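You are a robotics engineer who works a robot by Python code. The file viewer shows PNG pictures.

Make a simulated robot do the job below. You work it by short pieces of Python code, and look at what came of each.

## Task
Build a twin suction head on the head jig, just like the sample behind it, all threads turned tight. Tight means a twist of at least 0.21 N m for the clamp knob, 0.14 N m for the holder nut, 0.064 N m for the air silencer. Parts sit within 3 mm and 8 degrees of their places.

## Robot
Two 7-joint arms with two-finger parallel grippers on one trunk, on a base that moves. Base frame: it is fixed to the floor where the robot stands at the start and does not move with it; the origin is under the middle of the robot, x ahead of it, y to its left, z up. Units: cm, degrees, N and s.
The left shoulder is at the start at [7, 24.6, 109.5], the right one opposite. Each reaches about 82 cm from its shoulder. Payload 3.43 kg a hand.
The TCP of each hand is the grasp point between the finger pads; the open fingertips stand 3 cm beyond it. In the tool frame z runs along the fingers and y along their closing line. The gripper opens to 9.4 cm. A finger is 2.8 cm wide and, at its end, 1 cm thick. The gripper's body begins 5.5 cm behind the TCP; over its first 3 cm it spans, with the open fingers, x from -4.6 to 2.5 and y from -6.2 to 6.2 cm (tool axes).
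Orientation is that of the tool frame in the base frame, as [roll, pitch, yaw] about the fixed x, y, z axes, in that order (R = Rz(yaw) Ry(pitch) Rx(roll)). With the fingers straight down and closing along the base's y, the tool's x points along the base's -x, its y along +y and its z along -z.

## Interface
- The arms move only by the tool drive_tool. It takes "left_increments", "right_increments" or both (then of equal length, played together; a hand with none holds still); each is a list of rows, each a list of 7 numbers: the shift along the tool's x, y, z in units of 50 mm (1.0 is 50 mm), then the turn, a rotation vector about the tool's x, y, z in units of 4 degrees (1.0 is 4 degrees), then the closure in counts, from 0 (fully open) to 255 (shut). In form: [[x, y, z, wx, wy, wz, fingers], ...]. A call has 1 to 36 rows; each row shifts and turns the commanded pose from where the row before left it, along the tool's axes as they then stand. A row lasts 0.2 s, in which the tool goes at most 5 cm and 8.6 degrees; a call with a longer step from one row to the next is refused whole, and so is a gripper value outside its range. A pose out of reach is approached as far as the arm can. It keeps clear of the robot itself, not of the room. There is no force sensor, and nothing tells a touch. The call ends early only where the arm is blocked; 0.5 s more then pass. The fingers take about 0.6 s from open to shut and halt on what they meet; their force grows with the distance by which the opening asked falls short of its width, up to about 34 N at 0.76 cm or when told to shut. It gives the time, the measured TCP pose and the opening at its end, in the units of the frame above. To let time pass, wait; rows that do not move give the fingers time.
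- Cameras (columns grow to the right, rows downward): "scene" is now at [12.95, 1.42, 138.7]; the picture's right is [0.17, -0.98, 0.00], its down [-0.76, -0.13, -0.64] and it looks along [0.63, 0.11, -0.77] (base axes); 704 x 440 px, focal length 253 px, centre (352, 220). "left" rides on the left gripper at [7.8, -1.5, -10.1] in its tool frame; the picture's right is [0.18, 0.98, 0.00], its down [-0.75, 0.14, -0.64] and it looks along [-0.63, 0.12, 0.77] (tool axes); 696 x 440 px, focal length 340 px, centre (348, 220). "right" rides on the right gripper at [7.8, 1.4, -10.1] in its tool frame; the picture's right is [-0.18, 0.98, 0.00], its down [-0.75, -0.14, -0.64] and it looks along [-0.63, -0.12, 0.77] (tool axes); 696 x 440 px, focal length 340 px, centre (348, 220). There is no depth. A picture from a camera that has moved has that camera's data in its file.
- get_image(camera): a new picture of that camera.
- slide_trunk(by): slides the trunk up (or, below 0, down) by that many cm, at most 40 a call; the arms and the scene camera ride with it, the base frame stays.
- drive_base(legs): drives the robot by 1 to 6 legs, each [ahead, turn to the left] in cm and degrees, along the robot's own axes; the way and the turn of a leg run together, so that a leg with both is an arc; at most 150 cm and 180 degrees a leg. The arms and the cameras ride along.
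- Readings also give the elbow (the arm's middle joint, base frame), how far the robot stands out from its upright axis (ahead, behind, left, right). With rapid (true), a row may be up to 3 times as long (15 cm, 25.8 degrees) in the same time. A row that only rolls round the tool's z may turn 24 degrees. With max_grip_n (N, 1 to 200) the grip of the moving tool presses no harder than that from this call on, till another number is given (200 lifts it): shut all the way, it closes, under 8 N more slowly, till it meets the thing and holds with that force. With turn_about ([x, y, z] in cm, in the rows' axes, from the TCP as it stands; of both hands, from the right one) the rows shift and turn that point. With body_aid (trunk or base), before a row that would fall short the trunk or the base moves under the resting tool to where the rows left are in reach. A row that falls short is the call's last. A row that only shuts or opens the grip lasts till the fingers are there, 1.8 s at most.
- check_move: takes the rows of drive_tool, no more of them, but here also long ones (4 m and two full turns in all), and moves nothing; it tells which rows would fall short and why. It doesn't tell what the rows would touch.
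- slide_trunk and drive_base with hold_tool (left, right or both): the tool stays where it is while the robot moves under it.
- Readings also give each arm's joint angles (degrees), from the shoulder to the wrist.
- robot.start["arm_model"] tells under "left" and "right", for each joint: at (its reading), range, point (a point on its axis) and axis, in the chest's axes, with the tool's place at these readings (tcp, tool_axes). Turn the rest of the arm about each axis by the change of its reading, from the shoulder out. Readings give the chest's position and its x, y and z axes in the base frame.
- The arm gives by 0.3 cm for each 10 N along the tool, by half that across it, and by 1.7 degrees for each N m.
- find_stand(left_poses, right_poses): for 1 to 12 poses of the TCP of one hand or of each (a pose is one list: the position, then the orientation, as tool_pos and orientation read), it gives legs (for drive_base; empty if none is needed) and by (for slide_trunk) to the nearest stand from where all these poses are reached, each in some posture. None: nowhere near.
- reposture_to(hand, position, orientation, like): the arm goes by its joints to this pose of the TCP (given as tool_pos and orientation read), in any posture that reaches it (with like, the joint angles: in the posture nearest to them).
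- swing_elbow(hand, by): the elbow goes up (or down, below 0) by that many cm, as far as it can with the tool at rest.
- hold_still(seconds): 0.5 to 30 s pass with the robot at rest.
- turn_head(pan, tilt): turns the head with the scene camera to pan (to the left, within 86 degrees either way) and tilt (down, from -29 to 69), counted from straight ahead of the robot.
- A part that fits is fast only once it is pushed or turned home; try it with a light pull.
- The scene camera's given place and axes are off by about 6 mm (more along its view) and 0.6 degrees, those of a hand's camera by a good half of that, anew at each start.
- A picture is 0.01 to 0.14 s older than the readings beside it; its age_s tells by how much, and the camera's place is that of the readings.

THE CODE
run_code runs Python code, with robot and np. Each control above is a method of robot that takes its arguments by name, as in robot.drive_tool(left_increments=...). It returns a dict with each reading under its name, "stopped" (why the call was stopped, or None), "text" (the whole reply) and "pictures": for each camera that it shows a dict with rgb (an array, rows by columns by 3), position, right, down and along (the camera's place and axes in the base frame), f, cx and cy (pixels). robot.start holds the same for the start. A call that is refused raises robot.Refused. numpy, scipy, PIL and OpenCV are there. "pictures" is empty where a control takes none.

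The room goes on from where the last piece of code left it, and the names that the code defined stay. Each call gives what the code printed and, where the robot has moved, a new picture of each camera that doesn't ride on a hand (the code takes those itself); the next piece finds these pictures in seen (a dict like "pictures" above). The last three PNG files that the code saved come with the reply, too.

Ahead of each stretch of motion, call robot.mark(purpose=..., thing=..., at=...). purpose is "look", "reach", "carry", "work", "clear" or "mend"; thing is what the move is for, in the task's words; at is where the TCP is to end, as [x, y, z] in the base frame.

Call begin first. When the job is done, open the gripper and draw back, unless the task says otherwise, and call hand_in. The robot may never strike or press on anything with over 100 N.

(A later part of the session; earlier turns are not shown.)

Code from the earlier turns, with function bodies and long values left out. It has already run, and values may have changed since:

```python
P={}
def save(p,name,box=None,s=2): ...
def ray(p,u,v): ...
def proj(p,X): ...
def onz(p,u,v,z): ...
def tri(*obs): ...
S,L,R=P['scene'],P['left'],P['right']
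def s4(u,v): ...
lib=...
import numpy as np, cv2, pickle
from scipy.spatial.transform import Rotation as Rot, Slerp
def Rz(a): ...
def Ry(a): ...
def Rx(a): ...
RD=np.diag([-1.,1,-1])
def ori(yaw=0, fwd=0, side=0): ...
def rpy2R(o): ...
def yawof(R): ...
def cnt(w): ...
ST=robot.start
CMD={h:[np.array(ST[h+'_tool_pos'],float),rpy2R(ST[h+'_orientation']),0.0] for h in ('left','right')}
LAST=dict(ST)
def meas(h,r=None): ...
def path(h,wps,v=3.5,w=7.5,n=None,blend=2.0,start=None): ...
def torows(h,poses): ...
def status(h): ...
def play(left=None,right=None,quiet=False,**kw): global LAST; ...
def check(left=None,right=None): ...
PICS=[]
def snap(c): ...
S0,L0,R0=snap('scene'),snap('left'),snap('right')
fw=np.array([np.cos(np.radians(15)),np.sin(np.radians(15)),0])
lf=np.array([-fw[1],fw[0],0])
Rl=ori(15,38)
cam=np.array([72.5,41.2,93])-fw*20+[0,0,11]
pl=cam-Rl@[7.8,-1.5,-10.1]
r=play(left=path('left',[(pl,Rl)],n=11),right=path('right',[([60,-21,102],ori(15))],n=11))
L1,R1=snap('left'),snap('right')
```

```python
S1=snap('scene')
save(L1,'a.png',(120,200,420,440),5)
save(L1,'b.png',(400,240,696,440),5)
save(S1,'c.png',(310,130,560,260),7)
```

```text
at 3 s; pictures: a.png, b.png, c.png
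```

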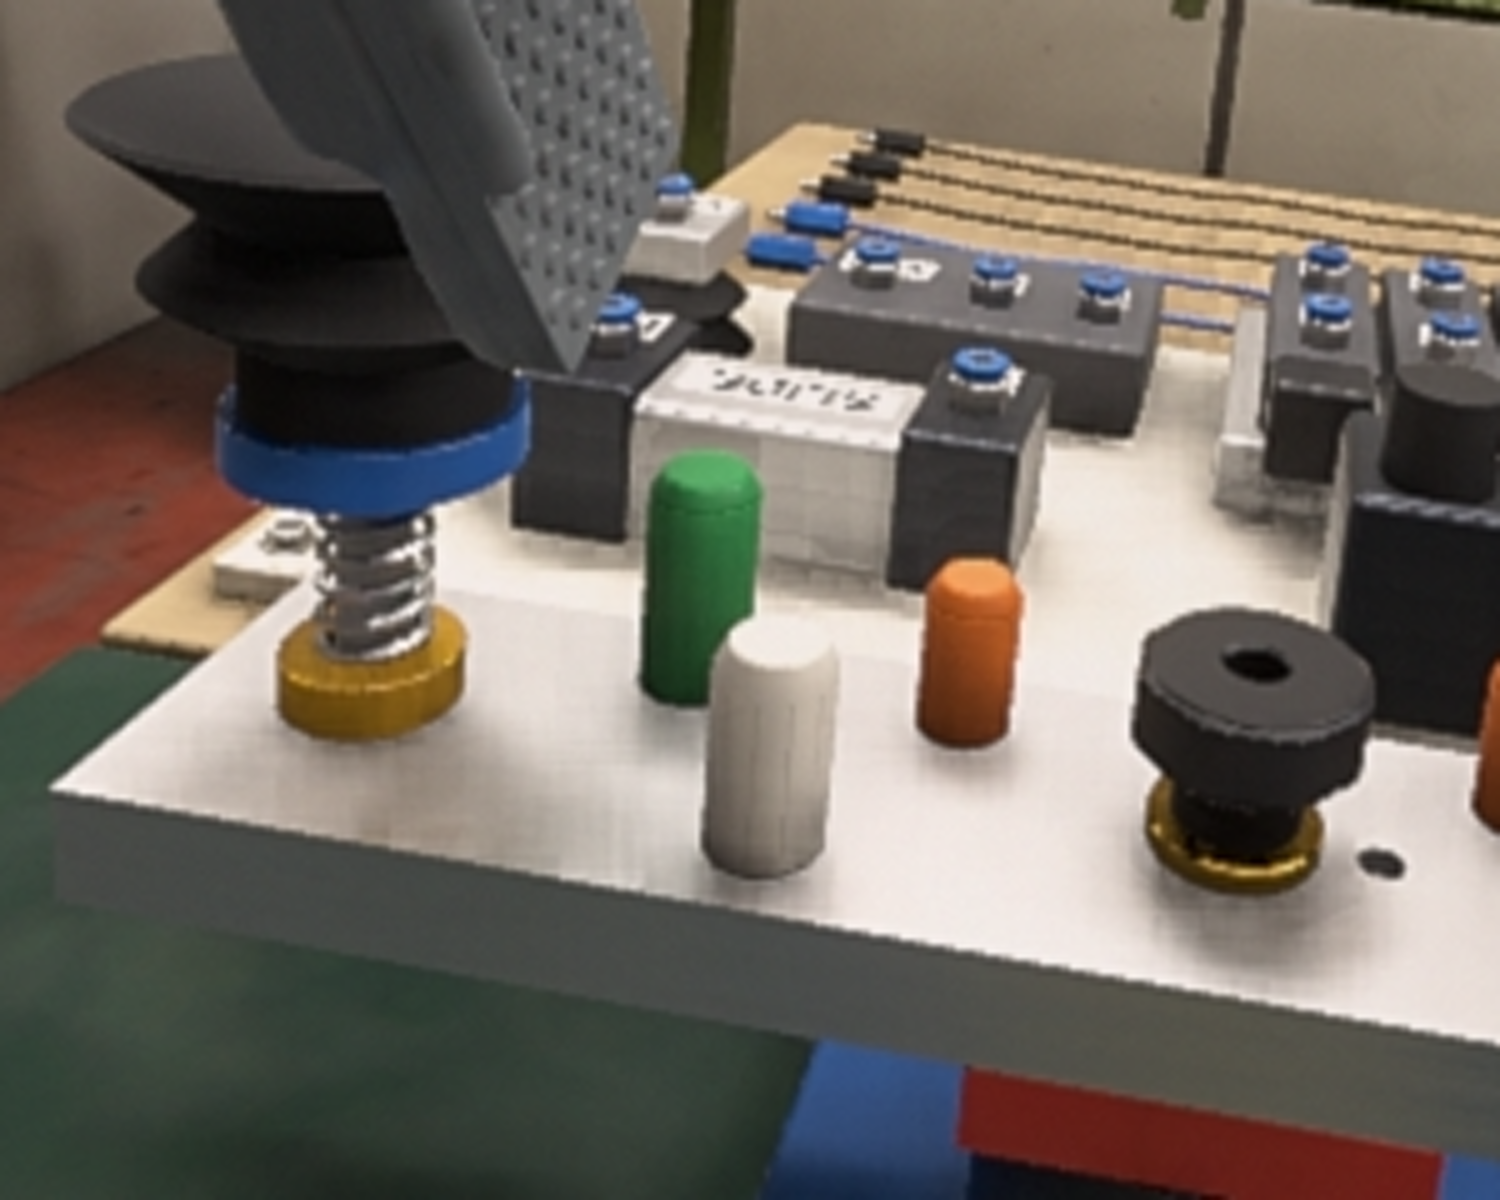

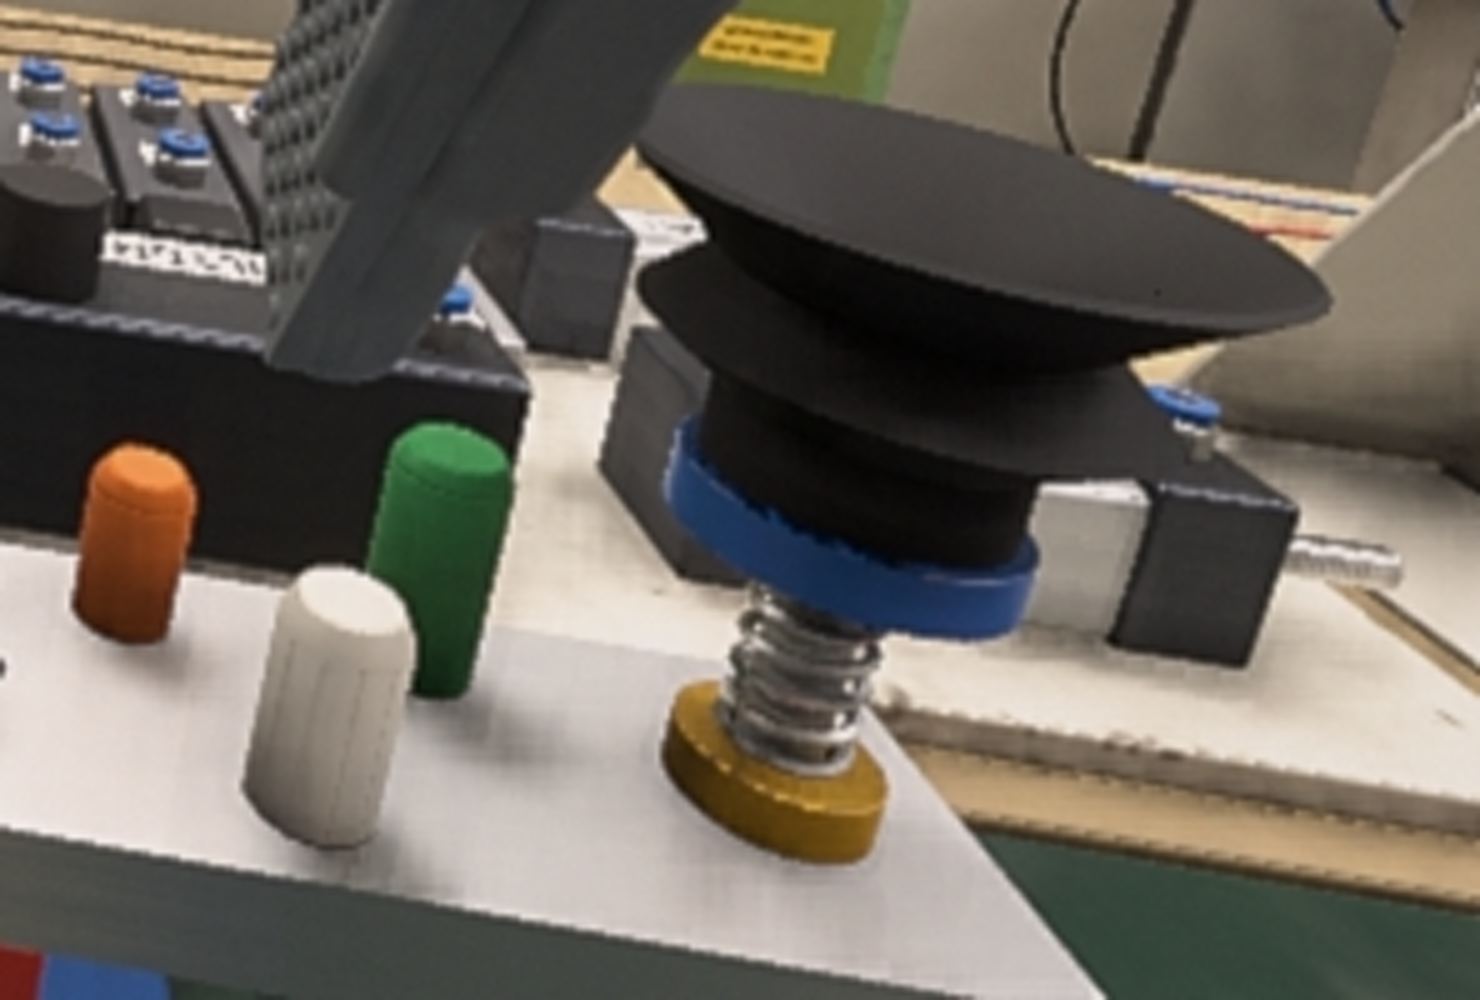

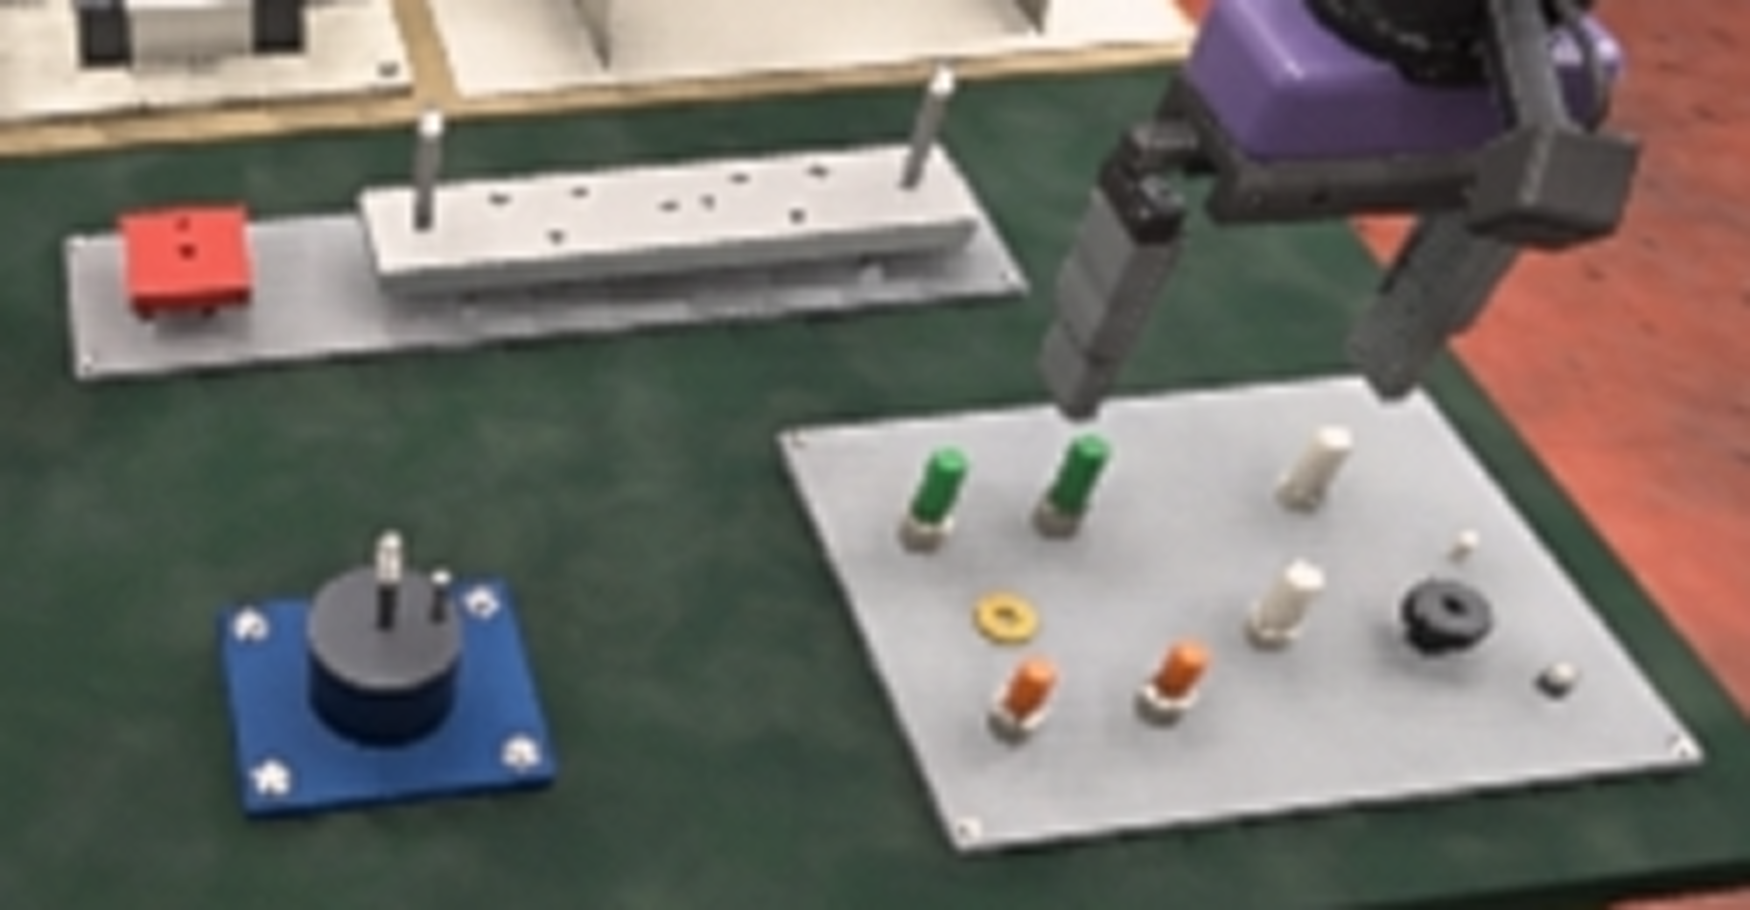

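```python
J0=np.array([55.2,5.9,0])
def toT(X): d=np.array(X)-J0; return np.array([d@fw,d@lf,d[2]])
for uv in [(143,304),(350,280),(574,250.5)]:
    X=onz(S0,*uv,82.6); print('edge',X,toT(X))
for uv in [(181,266),(205,263),(228.5,260.5),(234,244.5),(208,249),(258,240),(211,221),(278,215)]:
    X=onz(S0,*uv,84); print(uv,X,toT(X))
for uv in [(265,358),(455,330)]: print('leg',toT(onz(S0,*uv,0)))
r=robot.find_stand(left_poses=[[78.3,18.1,88,180,0,-165]],right_poses=[[85.8,-4.6,88,180,0,-75]]); print(r['text'])
r=check(left=path('left',[([58,36,107],ori(12,25)),([52,4,107],ori(0))]),right=path('right',[([58,-25,104],ori(90))])); print(r.keys())
```

```text
edge [26.48 51.78 82.6 ] [-15.86  51.75  82.6 ]
edge [40.41  6.74 82.6 ] [-14.07   4.64  82.6 ]
edge [ 58.88 -49.65  82.6 ] [-10.82 -54.61  82.6 ]
(181, 266) [36.22 47.95 84.  ] [-7.45 45.53 84.  ]
(205, 263) [38.   42.63 84.  ] [-7.1  39.93 84.  ]
(228.5, 260.5) [39.67 37.26 84.  ] [-6.88 34.31 84.  ]
(234, 244.5) [44.37 38.16 84.  ] [-2.11 33.96 84.  ]
(208, 249) [41.91 44.08 84.  ] [-2.95 40.32 84.  ]
(258, 240) [46.81 32.58 84.  ] [-1.2  27.95 84.  ]
(211, 221) [50.67 48.23 84.  ] [ 6.58 42.06 84.  ]
(278, 215) [56.05 30.51 84.  ] [ 7.19 23.55 84.  ]
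leg [-10.82  46.7    0.  ]
leg [ -6.18 -50.72   0.  ]
legs: [[0.0, 26.6], [33.54, 0.0], [0.0, -26.6]]
by: 0.0
every row is in reach
dict_keys(['stopped', 'text', 'every row is in reach', 'pictures'])
at 3 s; pictures: scene
```

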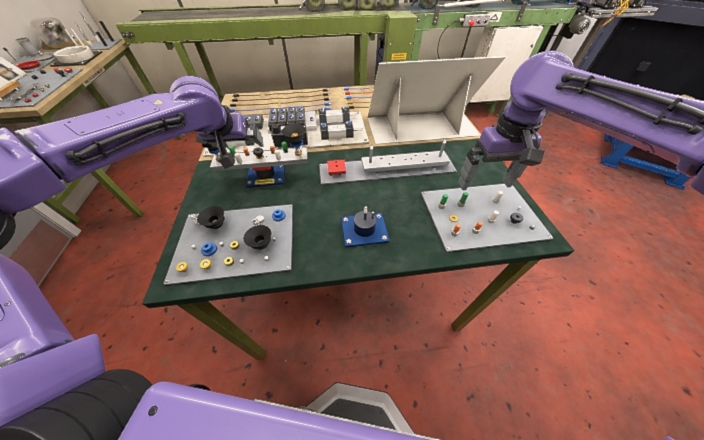

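```python
AM=ST['arm_model']
def fk(h,q):
    m=AM[h]; Rm=np.eye(3); t=np.zeros(3); el=None
    for i in range(7):
        a=np.array(m['axis'][i]); c=np.array(m['point'][i])
        if i==3: el=Rm@c+t
        Q=Rot.from_rotvec(a/np.linalg.norm(a)*np.radians(q[i]-m['at'][i])).as_matrix()
        t=Rm@(c-Q@c)+t; Rm=Rm@Q
    return Rm@np.array(m['tcp'])+t, Rm@np.array(m['tool_axes']).T, el
for h in ('left','right'): print(fk(h,LAST[h+'_joint angles'])[0]+LAST['chest position'],LAST[h+'_tool_pos'])
def rel(b,p,yaw): 
    return Rz(-b[2])@(np.array(p,float)-[b[0],b[1],0]), ori(yaw-b[2])
def onerow(h,poses): return {h+'_increments':torows(h,[(p,R,0) for p,R in poses])}
for s in (20,23):
    a=np.radians(16); b=(s/a*np.sin(a),s/a*(1-np.cos(a)),16); print(b)
    print(robot.check_move(**onerow('left',[(np.array([52,4,107.]),ori(0)),rel(b,[78.3,18.1,92],16),rel(b,[78.3,18.1,86.5],16)]))['text'])
    print(robot.check_move(**onerow('right',[(np.array([58,-25,104.]),ori(90)),rel(b,[85.8,-4.6,94],106),rel(b,[85.8,-4.6,86.5],106)]))['text'])
```

```text
[ 64.72  40.81 100.92] [64.67, 40.71, 101.02]
[ 60.12 -20.96 101.9 ] [60.06, -21.0, 101.81]
(np.float64(19.741071455574755), np.float64(2.7744266602860277), 16)
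every row is in reach
every row is in reach
(np.float64(22.702232173910968), np.float64(3.1905906593289317), 16)
every row is in reach
every row is in reach
at 3 s; pictures: scene
```

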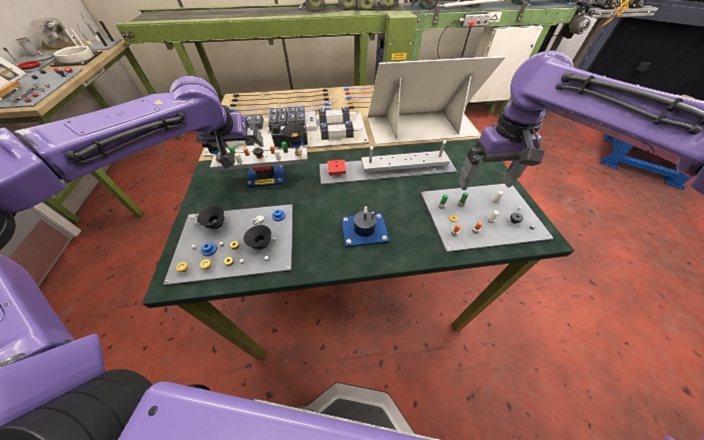

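```python
def sync(*hs):
    for h in hs or ('left','right'): CMD[h][0],CMD[h][1]=meas(h)
robot.mark(purpose='reach',thing='red adapter plate and bar',at=[51,3,103])
r=play(left=path('left',[([58,35,105],ori(12,25)),([51,3,103],ori(0))],v=4,n=15),right=path('right',[([58,-24,103],ori(90))],n=15))
L2,R2,S2=snap('left'),snap('right'),snap('scene')
save(L2,'l.png',s=2.5); save(R2,'r.png',s=2.5)
```

```text
left t=6.5 pos [ 51.09   3.07 102.97] yaw 0.1 err [ 0.09  0.07 -0.03] rot [-0.   0.   0.1] w 9.38 j [126.7, 15.1, 63.0, 83.5, -23.3, -96.9, 86.2]
right t=6.5 pos [ 57.97 -23.97 103.04] yaw 90.0 err [-0.03  0.03  0.04] rot [ 0.2 -0.1 -0. ] w 9.42 j [117.6, 39.1, 68.9, 77.3, -32.2, -112.0, -18.8]
at 7 s; pictures: scene, l.png, r.png
```

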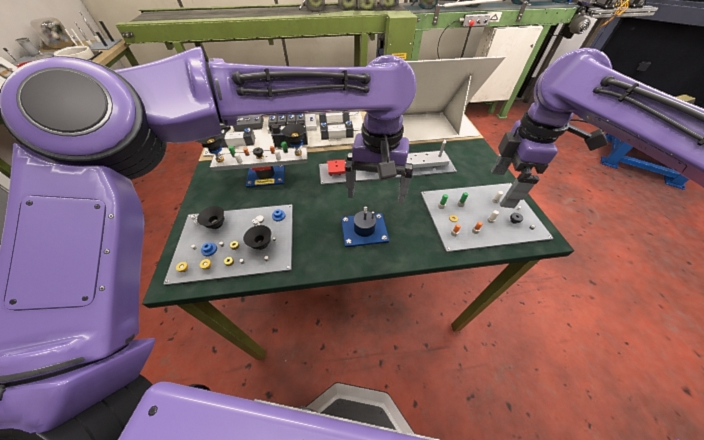

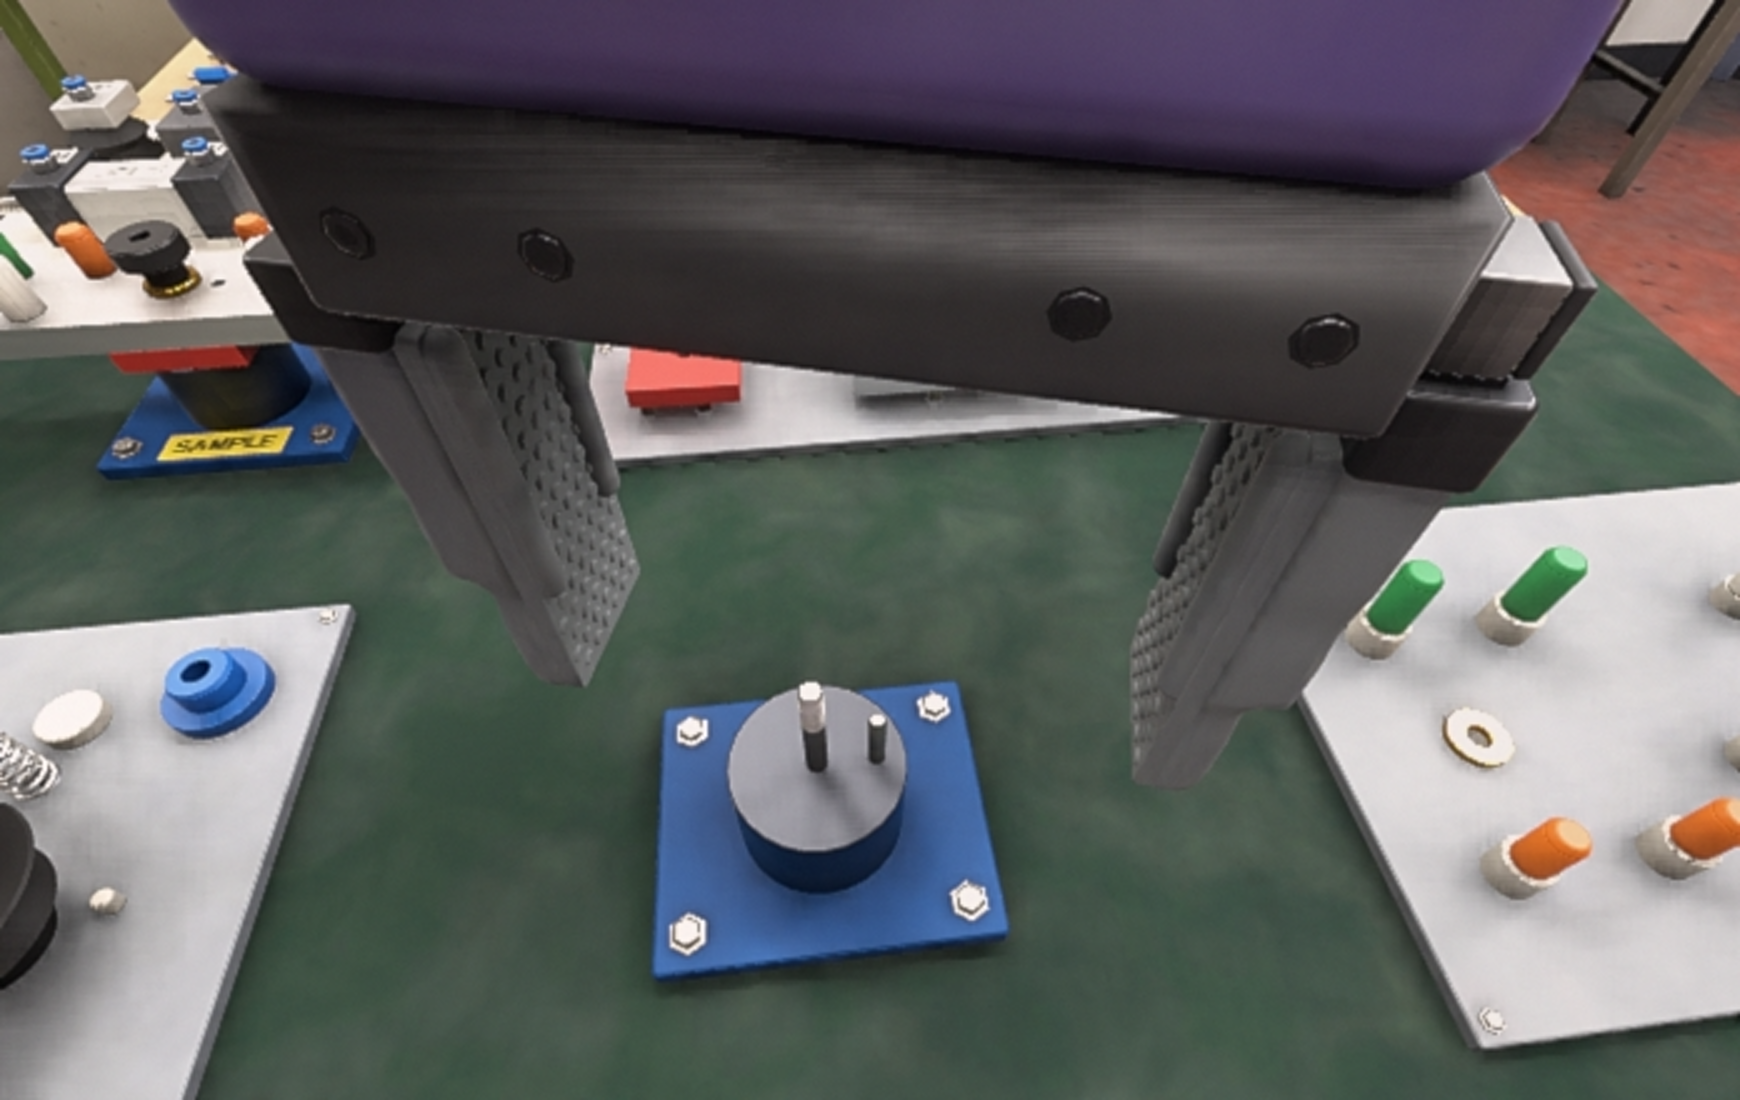

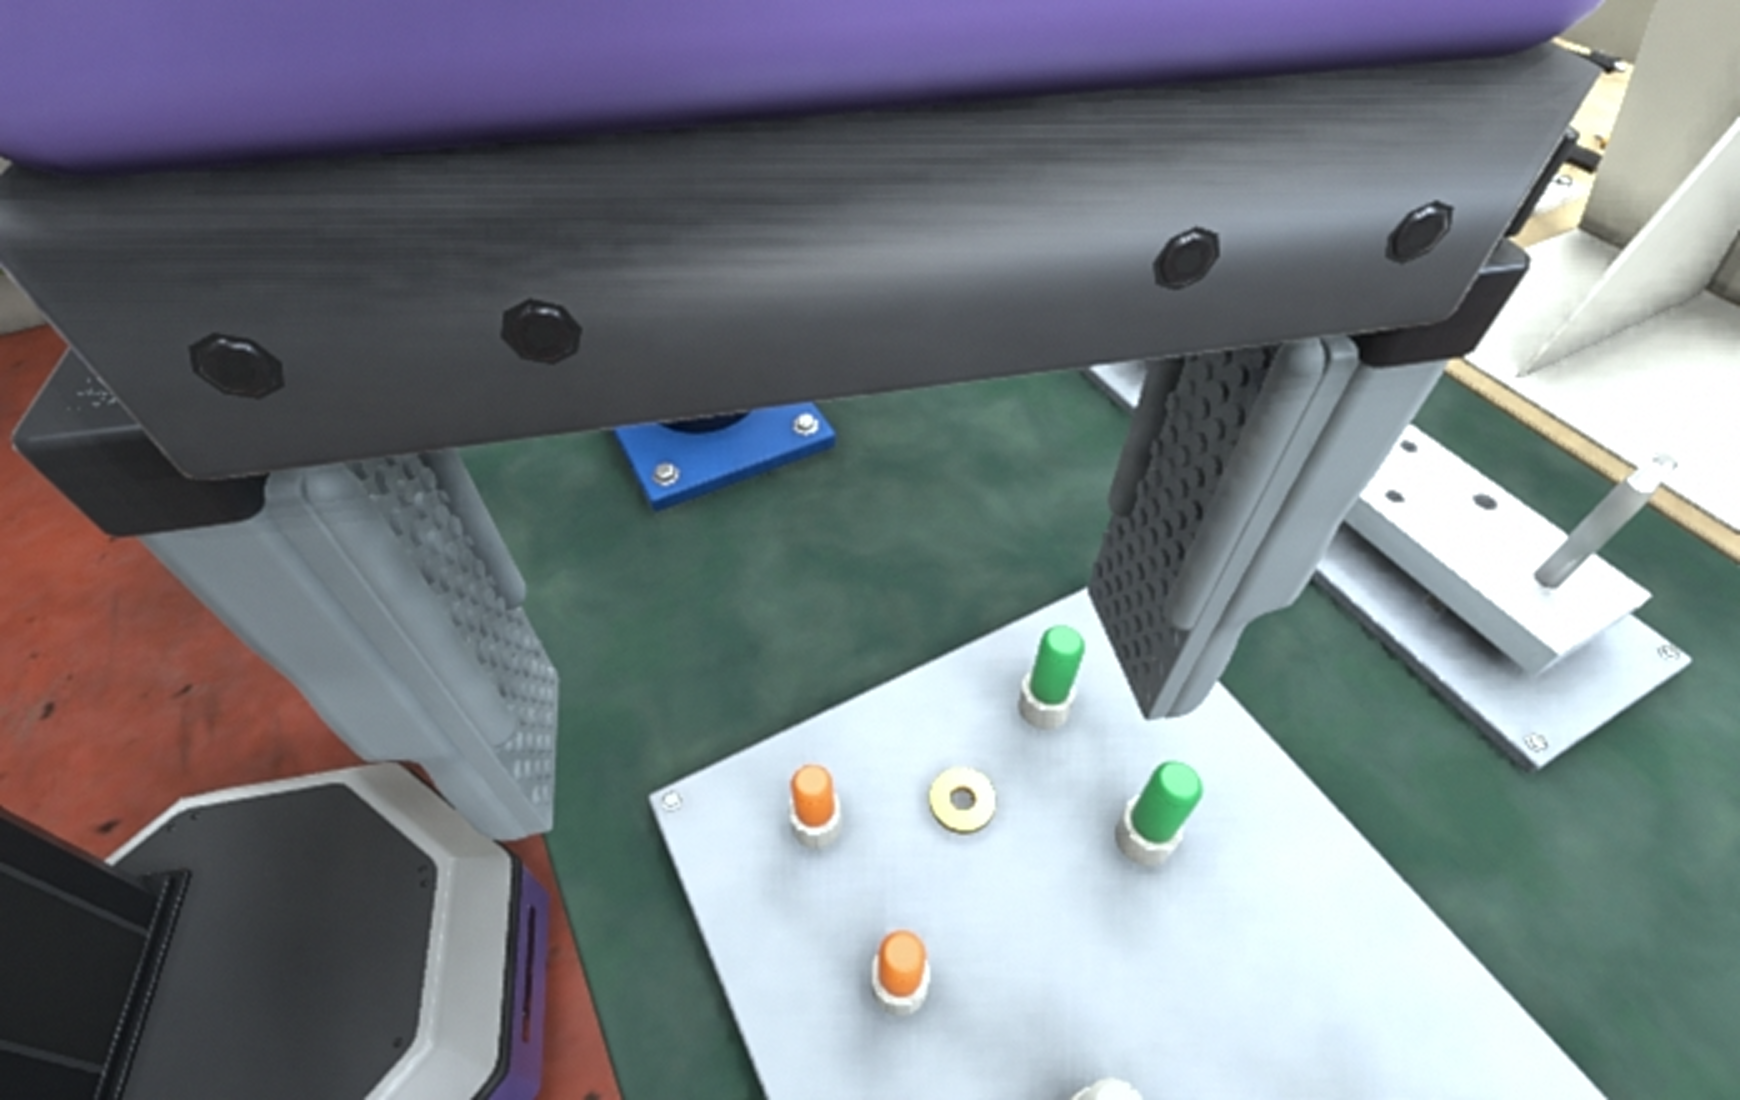

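```python
robot.mark(purpose='reach',thing='red adapter plate and bar',at=[69,19.8,103])
LAST=robot.drive_base(legs=[[21,16]]); print(LAST['text']); sync()
L3,R3,S3=snap('left'),snap('right'),snap('scene')
save(L3,'l.png',s=2.5); save(R3,'r.png',s=2.5)
```

```text
time_s: 8.6
left_tool_pos: [69.48, 20.27, 102.79]
left_orientation: [-179.9, -0.1, -163.8]
left_gripper_width: 9.38
left_joint angles: [126.8, 15.2, 62.9, 83.7, -23.2, -96.8, 86.2]
left_elbow: [42.63, 39.97, 125.59]
right_tool_pos: [83.83, -3.71, 102.99]
right_orientation: [-179.9, 0.2, -73.8]
right_gripper_width: 9.42
right_joint angles: [117.6, 39.1, 68.8, 77.3, -32.2, -111.9, -18.8]
right_elbow: [60.52, -27.71, 119.84]
trunk travel left (down, up): [-67.6, 16.4]
robot x, y, heading: [21.16, 3.24, 16.3]
stands out: [64.4, 27.2, 37.2, 48.3]
chest position: [21.39, 3.13, 109.48]
chest axes: [[0.9599, 0.2803, -0.0015], [-0.2803, 0.9599, -0.0003], [0.0013, 0.0007, 1.0]]
head pan, tilt: [10.0, 50.2]
at 9 s; pictures: scene, l.png, r.png
```

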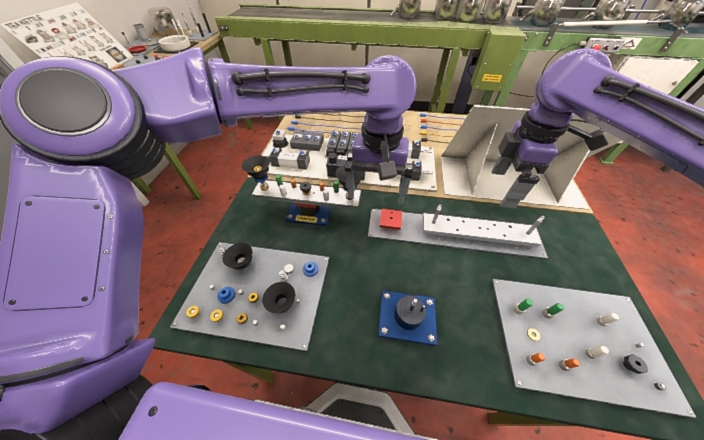

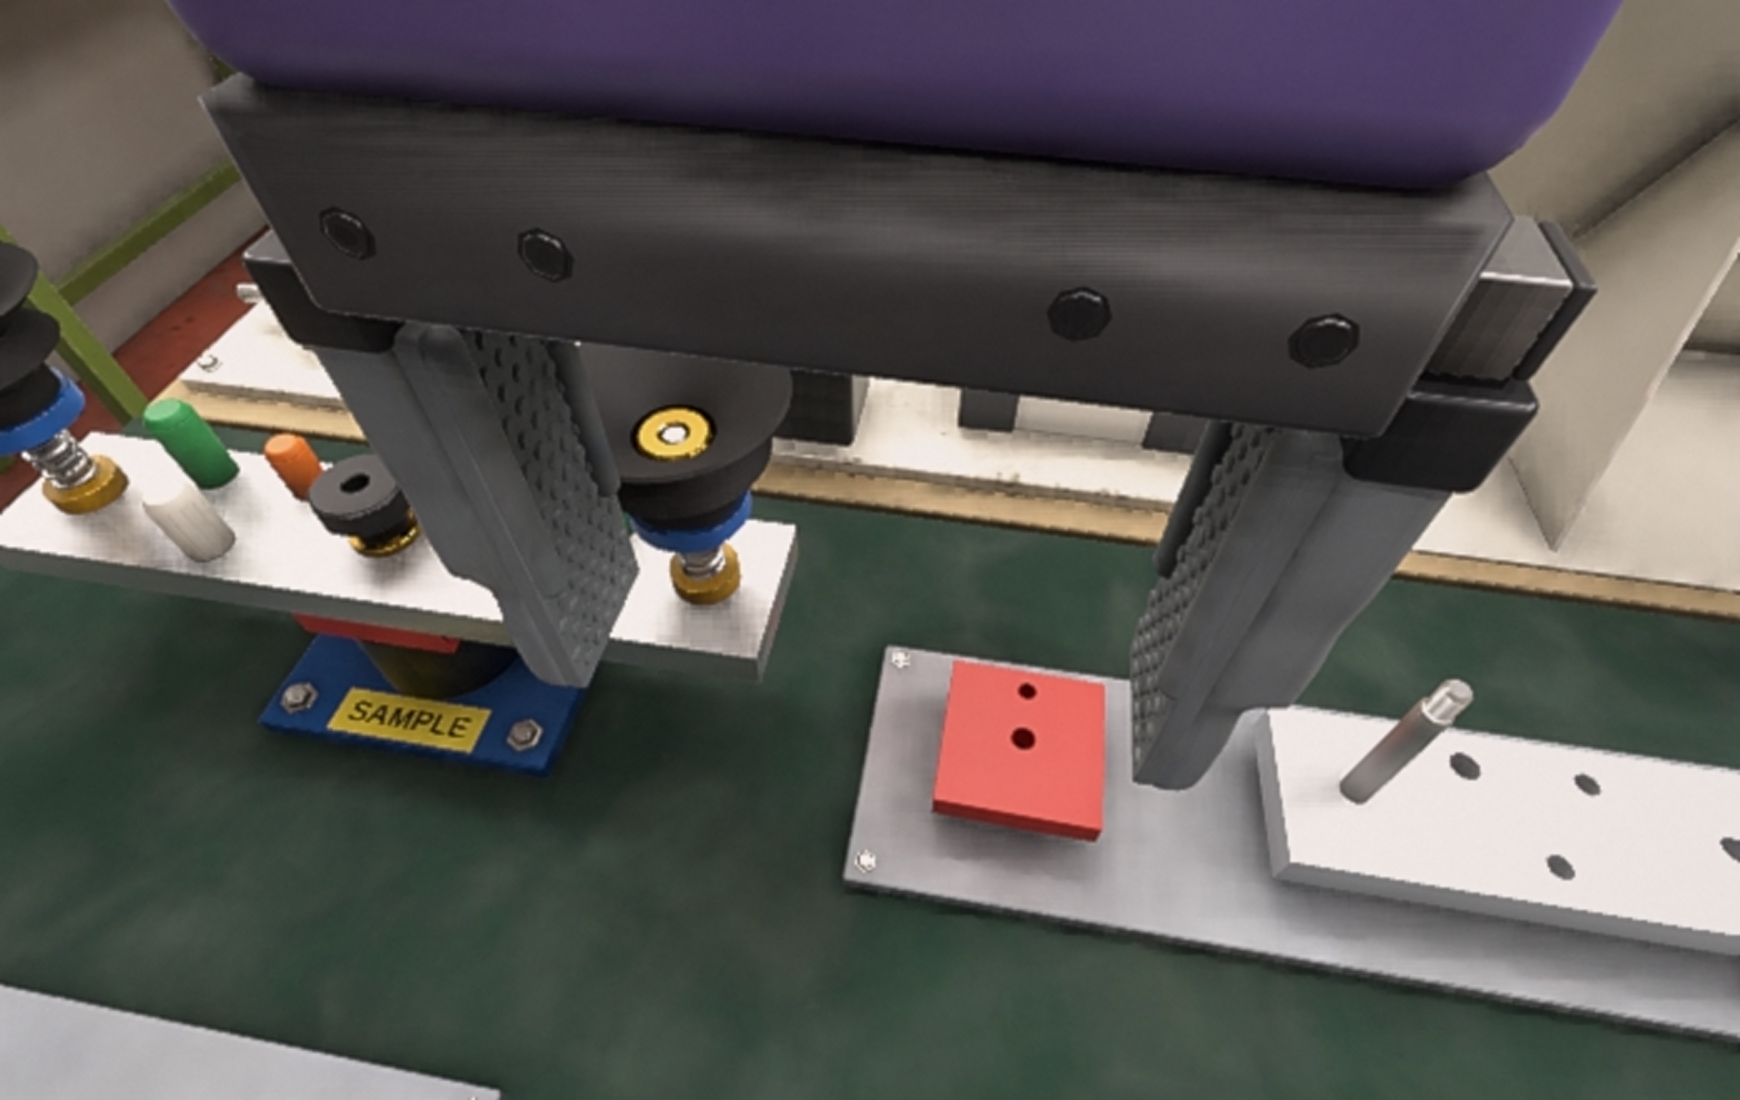

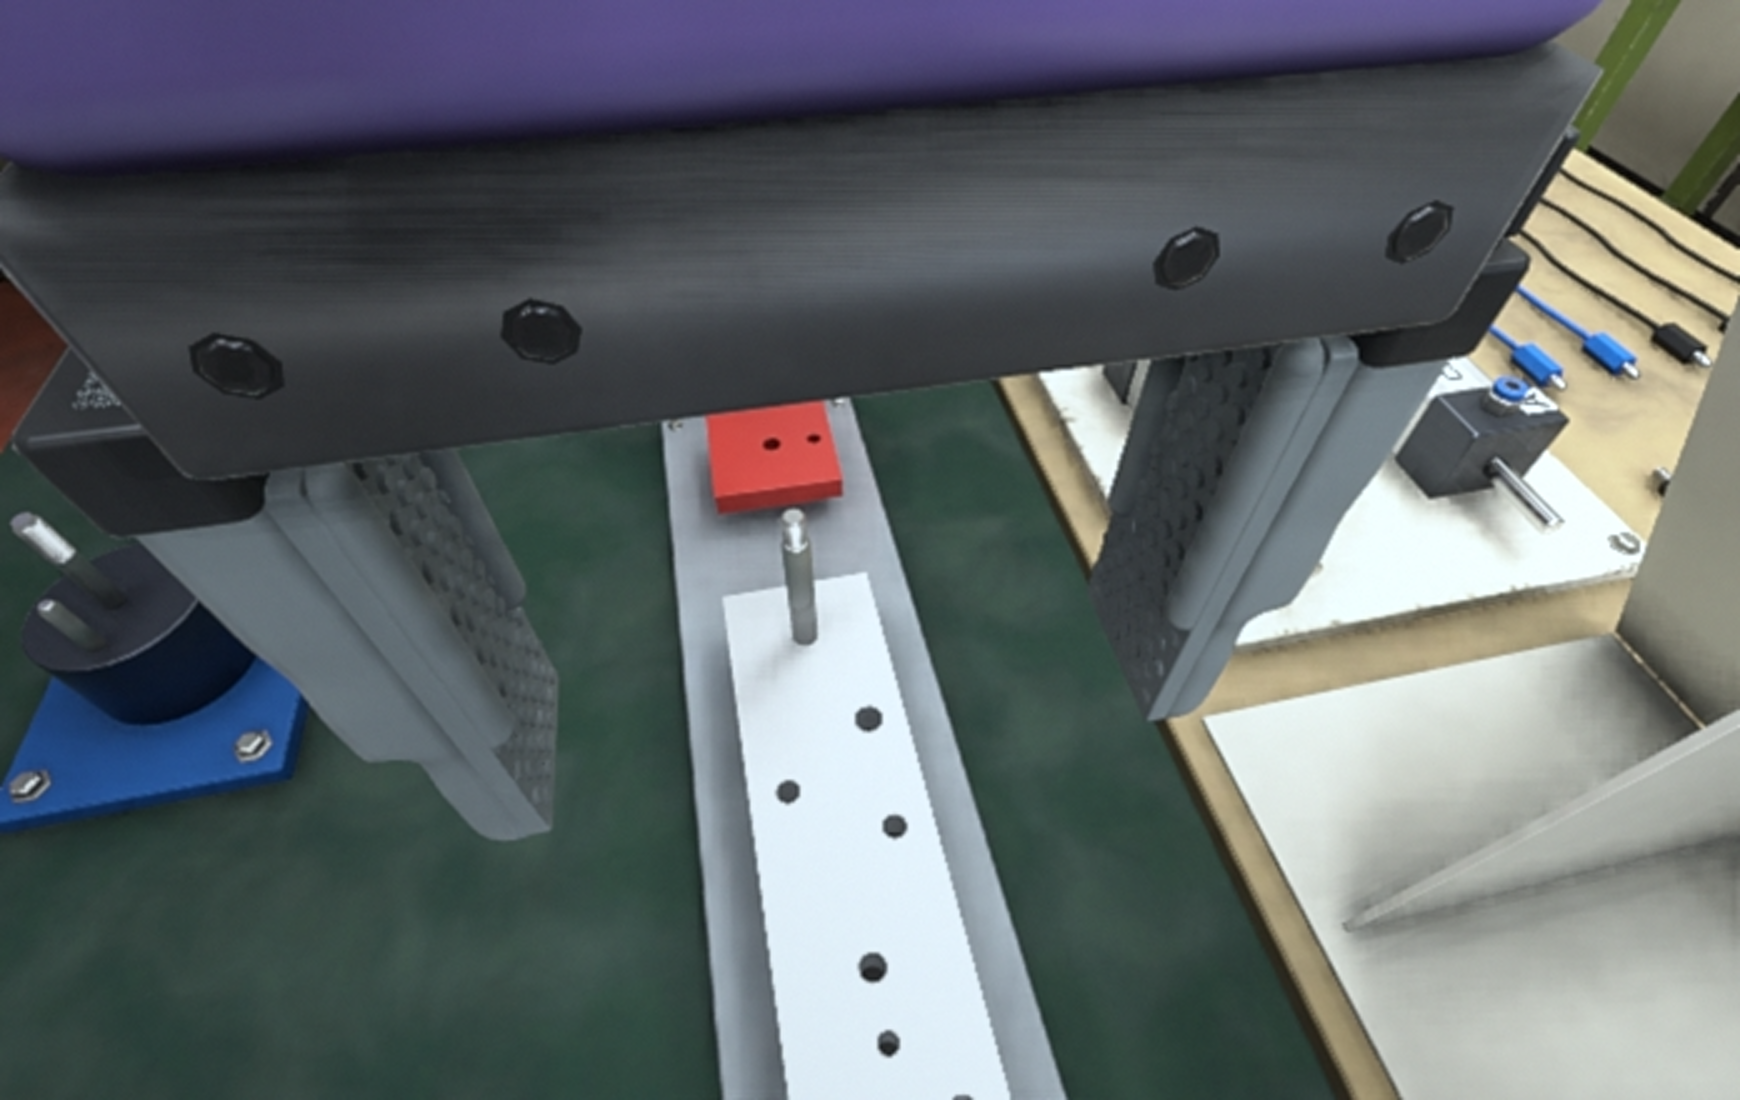

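```python
L3b,R3b=snap('left'),snap('right')
print(L3['position'],L3b['position'],L3['along'].round(4)*100,L3b['along']*100, np.abs(L3['rgb'].astype(int)-L3b['rgb']).mean())
from scipy.optimize import least_squares
from scipy.sparse import lil_matrix
def camM(p): return np.stack([p['right'],p['down'],p['along']],1)
def orth(M):
    U,_,V=np.linalg.svd(M); return U@V
# nominal mounts (camera in tool frame, for the turned pictures)
NOM={}
for h,ps in (('left',[L0,L1,L2,L3]),('right',[R0,R1,R2,R3])):
    for p in ps:
        t,Rt=p['tool']; print(h,Rt.T@(p['position']-t),Rot.from_matrix(Rt.T@orth(camM(p))).as_euler('xyz',degrees=True))
```

```text
[ 62.43  16.84 113.07] [ 62.43  16.84 113.07] [ 57.15  28.8  -76.84] [ 57.15  28.8  -76.84] 0.868006574364333
left [  7.79  -1.52 -10.26] [  39.99   -0.02 -100.6 ]
left [  7.86  -1.43 -10.12] [  39.9    -0.01 -100.64]
left [  7.83  -1.54 -10.18] [  39.97    0.04 -100.57]
left [  7.74  -1.34 -10.26] [  39.9     0.12 -100.78]
right [  7.61   1.48 -10.2 ] [ 39.85  -0.01 -79.33]
right [  7.64   1.49 -10.3 ] [ 39.92   0.   -79.46]
right [  7.68   1.28 -10.14] [ 39.94  -0.03 -79.37]
right [  7.87   1.37 -10.19] [ 39.9   -0.11 -79.4 ]
at 9 s; pictures: none, as the robot has not moved
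```

```python
OBS=[]
def add(p,s=2.5,o=(0,0),**k):
    for n,(u,v) in k.items(): OBS.append((p['id'],n,o[0]+u/s,o[1]+v/s))
add(L1,sNL=(328,894),sdow=(990,931),sknob=(928,832),sgL=(653,735),soL=(787,787),soR=(1072,832),sgR=(1227,823))
add(L2,jFL=(692,729),jFR=(934,704),jNR=(969,898),jNL=(687,931),stud=(810,690),dow=(877,720),ltFR=(351,605),rtbNL=(1491,1019),wash=(1479,737),g1=(1424,572),g2=(1567,558),o1=(1571,833),sbL=(124,446),sbR=(321,432),sknob=(139,236),sdow=(218,283),rNL=(626,391),rNR=(740,388),b1=(196,671))
add(R1,jFR=(151,897),rtbFL=(636,624),rtbNR=(1616,978),g1=(722,675),g2=(898,639),o1=(774,1012),o2=(989,956),wash=(810,861),btNR=(899,423))
add(R2,jNR=(666,470),jFR=(806,422),rtbNL=(672,800),o1=(812,777),o2=(902,947),wash=(962,798),g1=(1062,637),g2=(1178,776),btNR=(1535,742))
add(L3,sbL=(298,695),sbR=(524,733),sknob=(354,483),sgL=(167,409),soL=(286,443),rc=(1022.5,738),rd=(1027,691),rNL=(933,800),rNR=(1102,826),rFR=(1105,685),postL=(1458,688),hgL=(1465,766),hoL=(1587,784),hwL=(1560,867),bNL=(1289,866),bFL=(1270,710),ltFR=(499,1091))
add(R3,rc=(772,444),rd=(814,438),rNR=(716,498),rFR=(841,480),postL=(793,516),bNL=(723,597),bFL=(867,573),hgL=(868,718),hwL=(788,791),hoL=(894,826),stud=(24,521),dow=(48,607),jNR=(28,783),jFR=(252,742))
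def addrot(p,**k): add(p,s=2,**{n:(1392-u,880-v) for n,(u,v) in k.items()})
addrot(L0,jNL=(209,116),jNR=(62,134),jFL=(273,236),ltFR=(527,317),b1=(557.5,270.5))
add(L0,s=-7,o=(696-230,440-190),sknob=(742,569),sbL=(934,150),sbR=(533,185),sdow=(657,490),sgL=(1115,615),soL=(932,595),soR=(578,620),sNL=(1401,335))
addrot(R0,jNR=(832,288),jFR=(867,364),stud=(943,364),ltFR=(1217,309),b1=(1291,252),wash=(619,430),rtbNL=(609,320),sbR=(1282,399))
add(S1,s=7,o=(310,130),jNL=(270,776),jNR=(519,752),jFL=(250,625),jFR=(481,601),wash=(1007,616),rc=(186,250),hgL=(499,199),hoL=(579,191),hwL=(556,237),g1=(949,458),g2=(1092,444),o1=(1039,668),o2=(1191,651),rtbNR=(1680,746),rtbNL=(967,830))
MNT={c:np.zeros(6) for c in ('left','right','scene')}
def cal(p,m=None,e=None):
    m=MNT[p['cam']] if m is None else m
    M=orth(camM(p)); pos=np.array(p['position'])+M@m[:3]; M=M@Rot.from_rotvec(m[3:],degrees=True).as_matrix()
    if e is None: e=p.get('e')
    if e is not None: pos=pos+e[:3]; M=Rot.from_rotvec(e[3:],degrees=True).as_matrix()@M
    q=dict(p); q.update(position=pos,right=M[:,0],down=M[:,1],along=M[:,2]); return q
def ba0(st,sr,usetool=False):
    names=sorted({o[1] for o in OBS}); names=[n for n in names if sum(o[1]==n for o in OBS)>1]
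    ob=[o for o in OBS if o[1] in names]; ids=sorted({o[0] for o in ob})
    PP={i:dict(PICS[i]) for i in ids}
    if usetool:
        for i,p in PP.items():
            if p['cam']!='scene':
                t,Rt=p['tool']; a,b=NM[p['cam']]; M=Rt@b; p.update(position=t+Rt@a,right=M[:,0],down=M[:,1],along=M[:,2])
    X0=np.array([tri(*[(PP[o[0]],o[2],o[3]) for o in ob if o[1]==n])[0] for n in names])
    cs=['left','right','scene']
    def f(x,full=False):
        m=x[:18].reshape(3,6); e=x[18:18+6*len(ids)].reshape(-1,6); X=x[18+6*len(ids):].reshape(-1,3)
        C={i:cal(PP[i],m[cs.index(PP[i]['cam'])],e[k]) for k,i in enumerate(ids)}
        r=np.array([proj(C[o[0]],X[names.index(o[1])])-o[2:] for o in ob])
        if full: return m,e,X,r
        return np.r_[r.ravel()/0.4,(m/np.array([[.25]*6,[.25]*6,[.45]*6])).ravel(),(e/([st]*3+[sr]*3)).ravel()]
    s=least_squares(f,np.r_[np.zeros(18+6*len(ids)),X0.ravel()],loss='soft_l1')
    m,e,X,r=f(s.x,True); print('cost',s.cost,'rms',np.sqrt((r**2).mean())); print(m)
    return m,e,dict(zip(names,X)),r,ob
NM={}
for h,ps in (('left',[L0,L1,L2,L3]),('right',[R0,R1,R2,R3])):
    NM[h]=(np.mean([p['tool'][1].T@(p['position']-p['tool'][0]) for p in ps],0),orth(np.mean([p['tool'][1].T@camM(p) for p in ps],0)))
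ba0(.002,.002,True)
m,e,X,r,ob=ba0(.002,.002)
m,e,X,r,ob=ba0(.05,.07); print(e)
for o,q in zip(ob,r):
    if np.abs(q).max()>0.8: print(o,q)
for n in X: print(n,X[n],toT(X[n]))
```

```text
cost 99.71839457985126 rms 0.5031979778921967
[[ 0.09  0.29 -0.51  0.2   0.17 -0.22]
 [ 0.23  0.05  0.58  0.02  0.41  0.55]
 [ 0.06 -0.05 -0.16 -0.8  -0.06  0.39]]
cost 63.936991660815906 rms 0.35819640012059173
[[ 0.23  0.39 -0.31  0.14 -0.01 -0.22]
 [ 0.4   0.27  0.87  0.21  0.28  0.45]
 [ 0.3   0.01  0.08 -0.85 -0.17  0.14]]
cost 44.41556284094657 rms 0.2451243238710582
[[ 0.2   0.33 -0.32  0.1  -0.06 -0.19]
 [ 0.42  0.1   0.88 -0.07  0.21  0.41]
 [ 0.15  0.1  -0.   -0.77 -0.12  0.24]]
[[ 0.   -0.01 -0.   -0.03 -0.    0.02]
 [ 0.02 -0.01  0.03 -0.   -0.08  0.01]
 [ 0.01  0.01  0.01 -0.   -0.01  0.01]
 [-0.03  0.01 -0.04 -0.01  0.02 -0.01]
 [-0.   -0.   -0.    0.    0.01 -0.  ]
 [-0.01  0.03 -0.03  0.01  0.01 -0.02]
 [-0.   -0.05 -0.   -0.06  0.    0.05]
 [-0.01 -0.05  0.04  0.02 -0.01  0.  ]
 [ 0.01  0.08 -0.    0.01  0.01 -0.09]]
(9, 'bFL', 508.0, 284.0) [-0.08 -1.15]
(10, 'bNL', 289.2, 238.8) [-1.    0.36]
b1 [55.32 30.27 84.78] [ 6.42 23.51 84.78]
bFL [82.92 10.31 85.31] [27.92 -2.92 85.31]
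bNL [77.28  8.65 85.25] [22.04 -3.06 85.25]
btNR [ 85.23 -21.1   82.52] [ 22.02 -33.85  82.52]
dow [55.79  3.46 89.2 ] [-0.06 -2.51 89.2 ]
g1 [ 67.07 -16.    87.42] [  5.8  -24.22  87.42]
g2 [ 68.88 -21.68  87.42] [  6.07 -30.18  87.42]
hgL [83.62  3.76 85.37] [26.9  -9.42 85.37]
hoL [84.83 -0.07 85.35] [ 27.08 -13.44  85.35]
hwL [81.19  0.8  85.36] [ 23.78 -11.66  85.36]
jFL [57.36 11.1  83.06] [ 3.43  4.46 83.06]
jFR [60.24  1.98 83.02] [ 3.86 -5.09 83.02]
jNL [50.13  8.86 83.08] [-4.14  4.17 83.08]
jNR [52.98 -0.3  83.05] [-3.75 -5.42 83.05]
ltFR [60.55 28.1  82.69] [10.91 20.06 82.69]
o1 [ 57.62 -18.99  86.31] [ -4.1  -24.67  86.31]
o2 [ 59.38 -24.66  86.38] [ -3.87 -30.6   86.38]
postL [80.92  7.14 92.1 ] [25.17 -5.46 92.1 ]
rFR [81.3  16.   84.88] [27.83  3.   84.88]
rNL [74.02 19.91 85.11] [21.81  8.66 85.11]
rNR [75.87 14.43 84.82] [22.18  2.89 84.82]
rc [77.77 18.03 84.91] [24.94  5.88 84.91]
rd [79.69 18.58 84.92] [26.94  5.91 84.92]
rtbNL [ 52.51 -17.16  82.67] [ -8.56 -21.58  82.67]
rtbNR [ 61.08 -44.45  82.54] [ -7.36 -50.15  82.54]
sNL [65.34 54.2  89.55] [22.3  44.03 89.55]
sbL [67.16 44.57 83.25] [21.56 34.25 83.25]
sbR [70.02 35.4  83.23] [21.95 24.66 83.23]
sdow [72.8  39.2  89.81] [25.62 27.61 89.81]
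sgL [71.43 49.22 93.  ] [26.89 37.65 93.  ]
sknob [72.14 41.08 92.41] [25.47 29.59 92.41]
soL [72.72 45.48 91.97] [27.16 33.7  91.97]
soR [74.86 37.81 92.14] [27.25 25.73 92.14]
stud [55.21  5.38 91.38] [-0.12 -0.5  91.38]
wash [ 62.88 -19.21  82.97] [  0.91 -26.24  82.97]
at 9 s; pictures: none, as the robot has not moved
```

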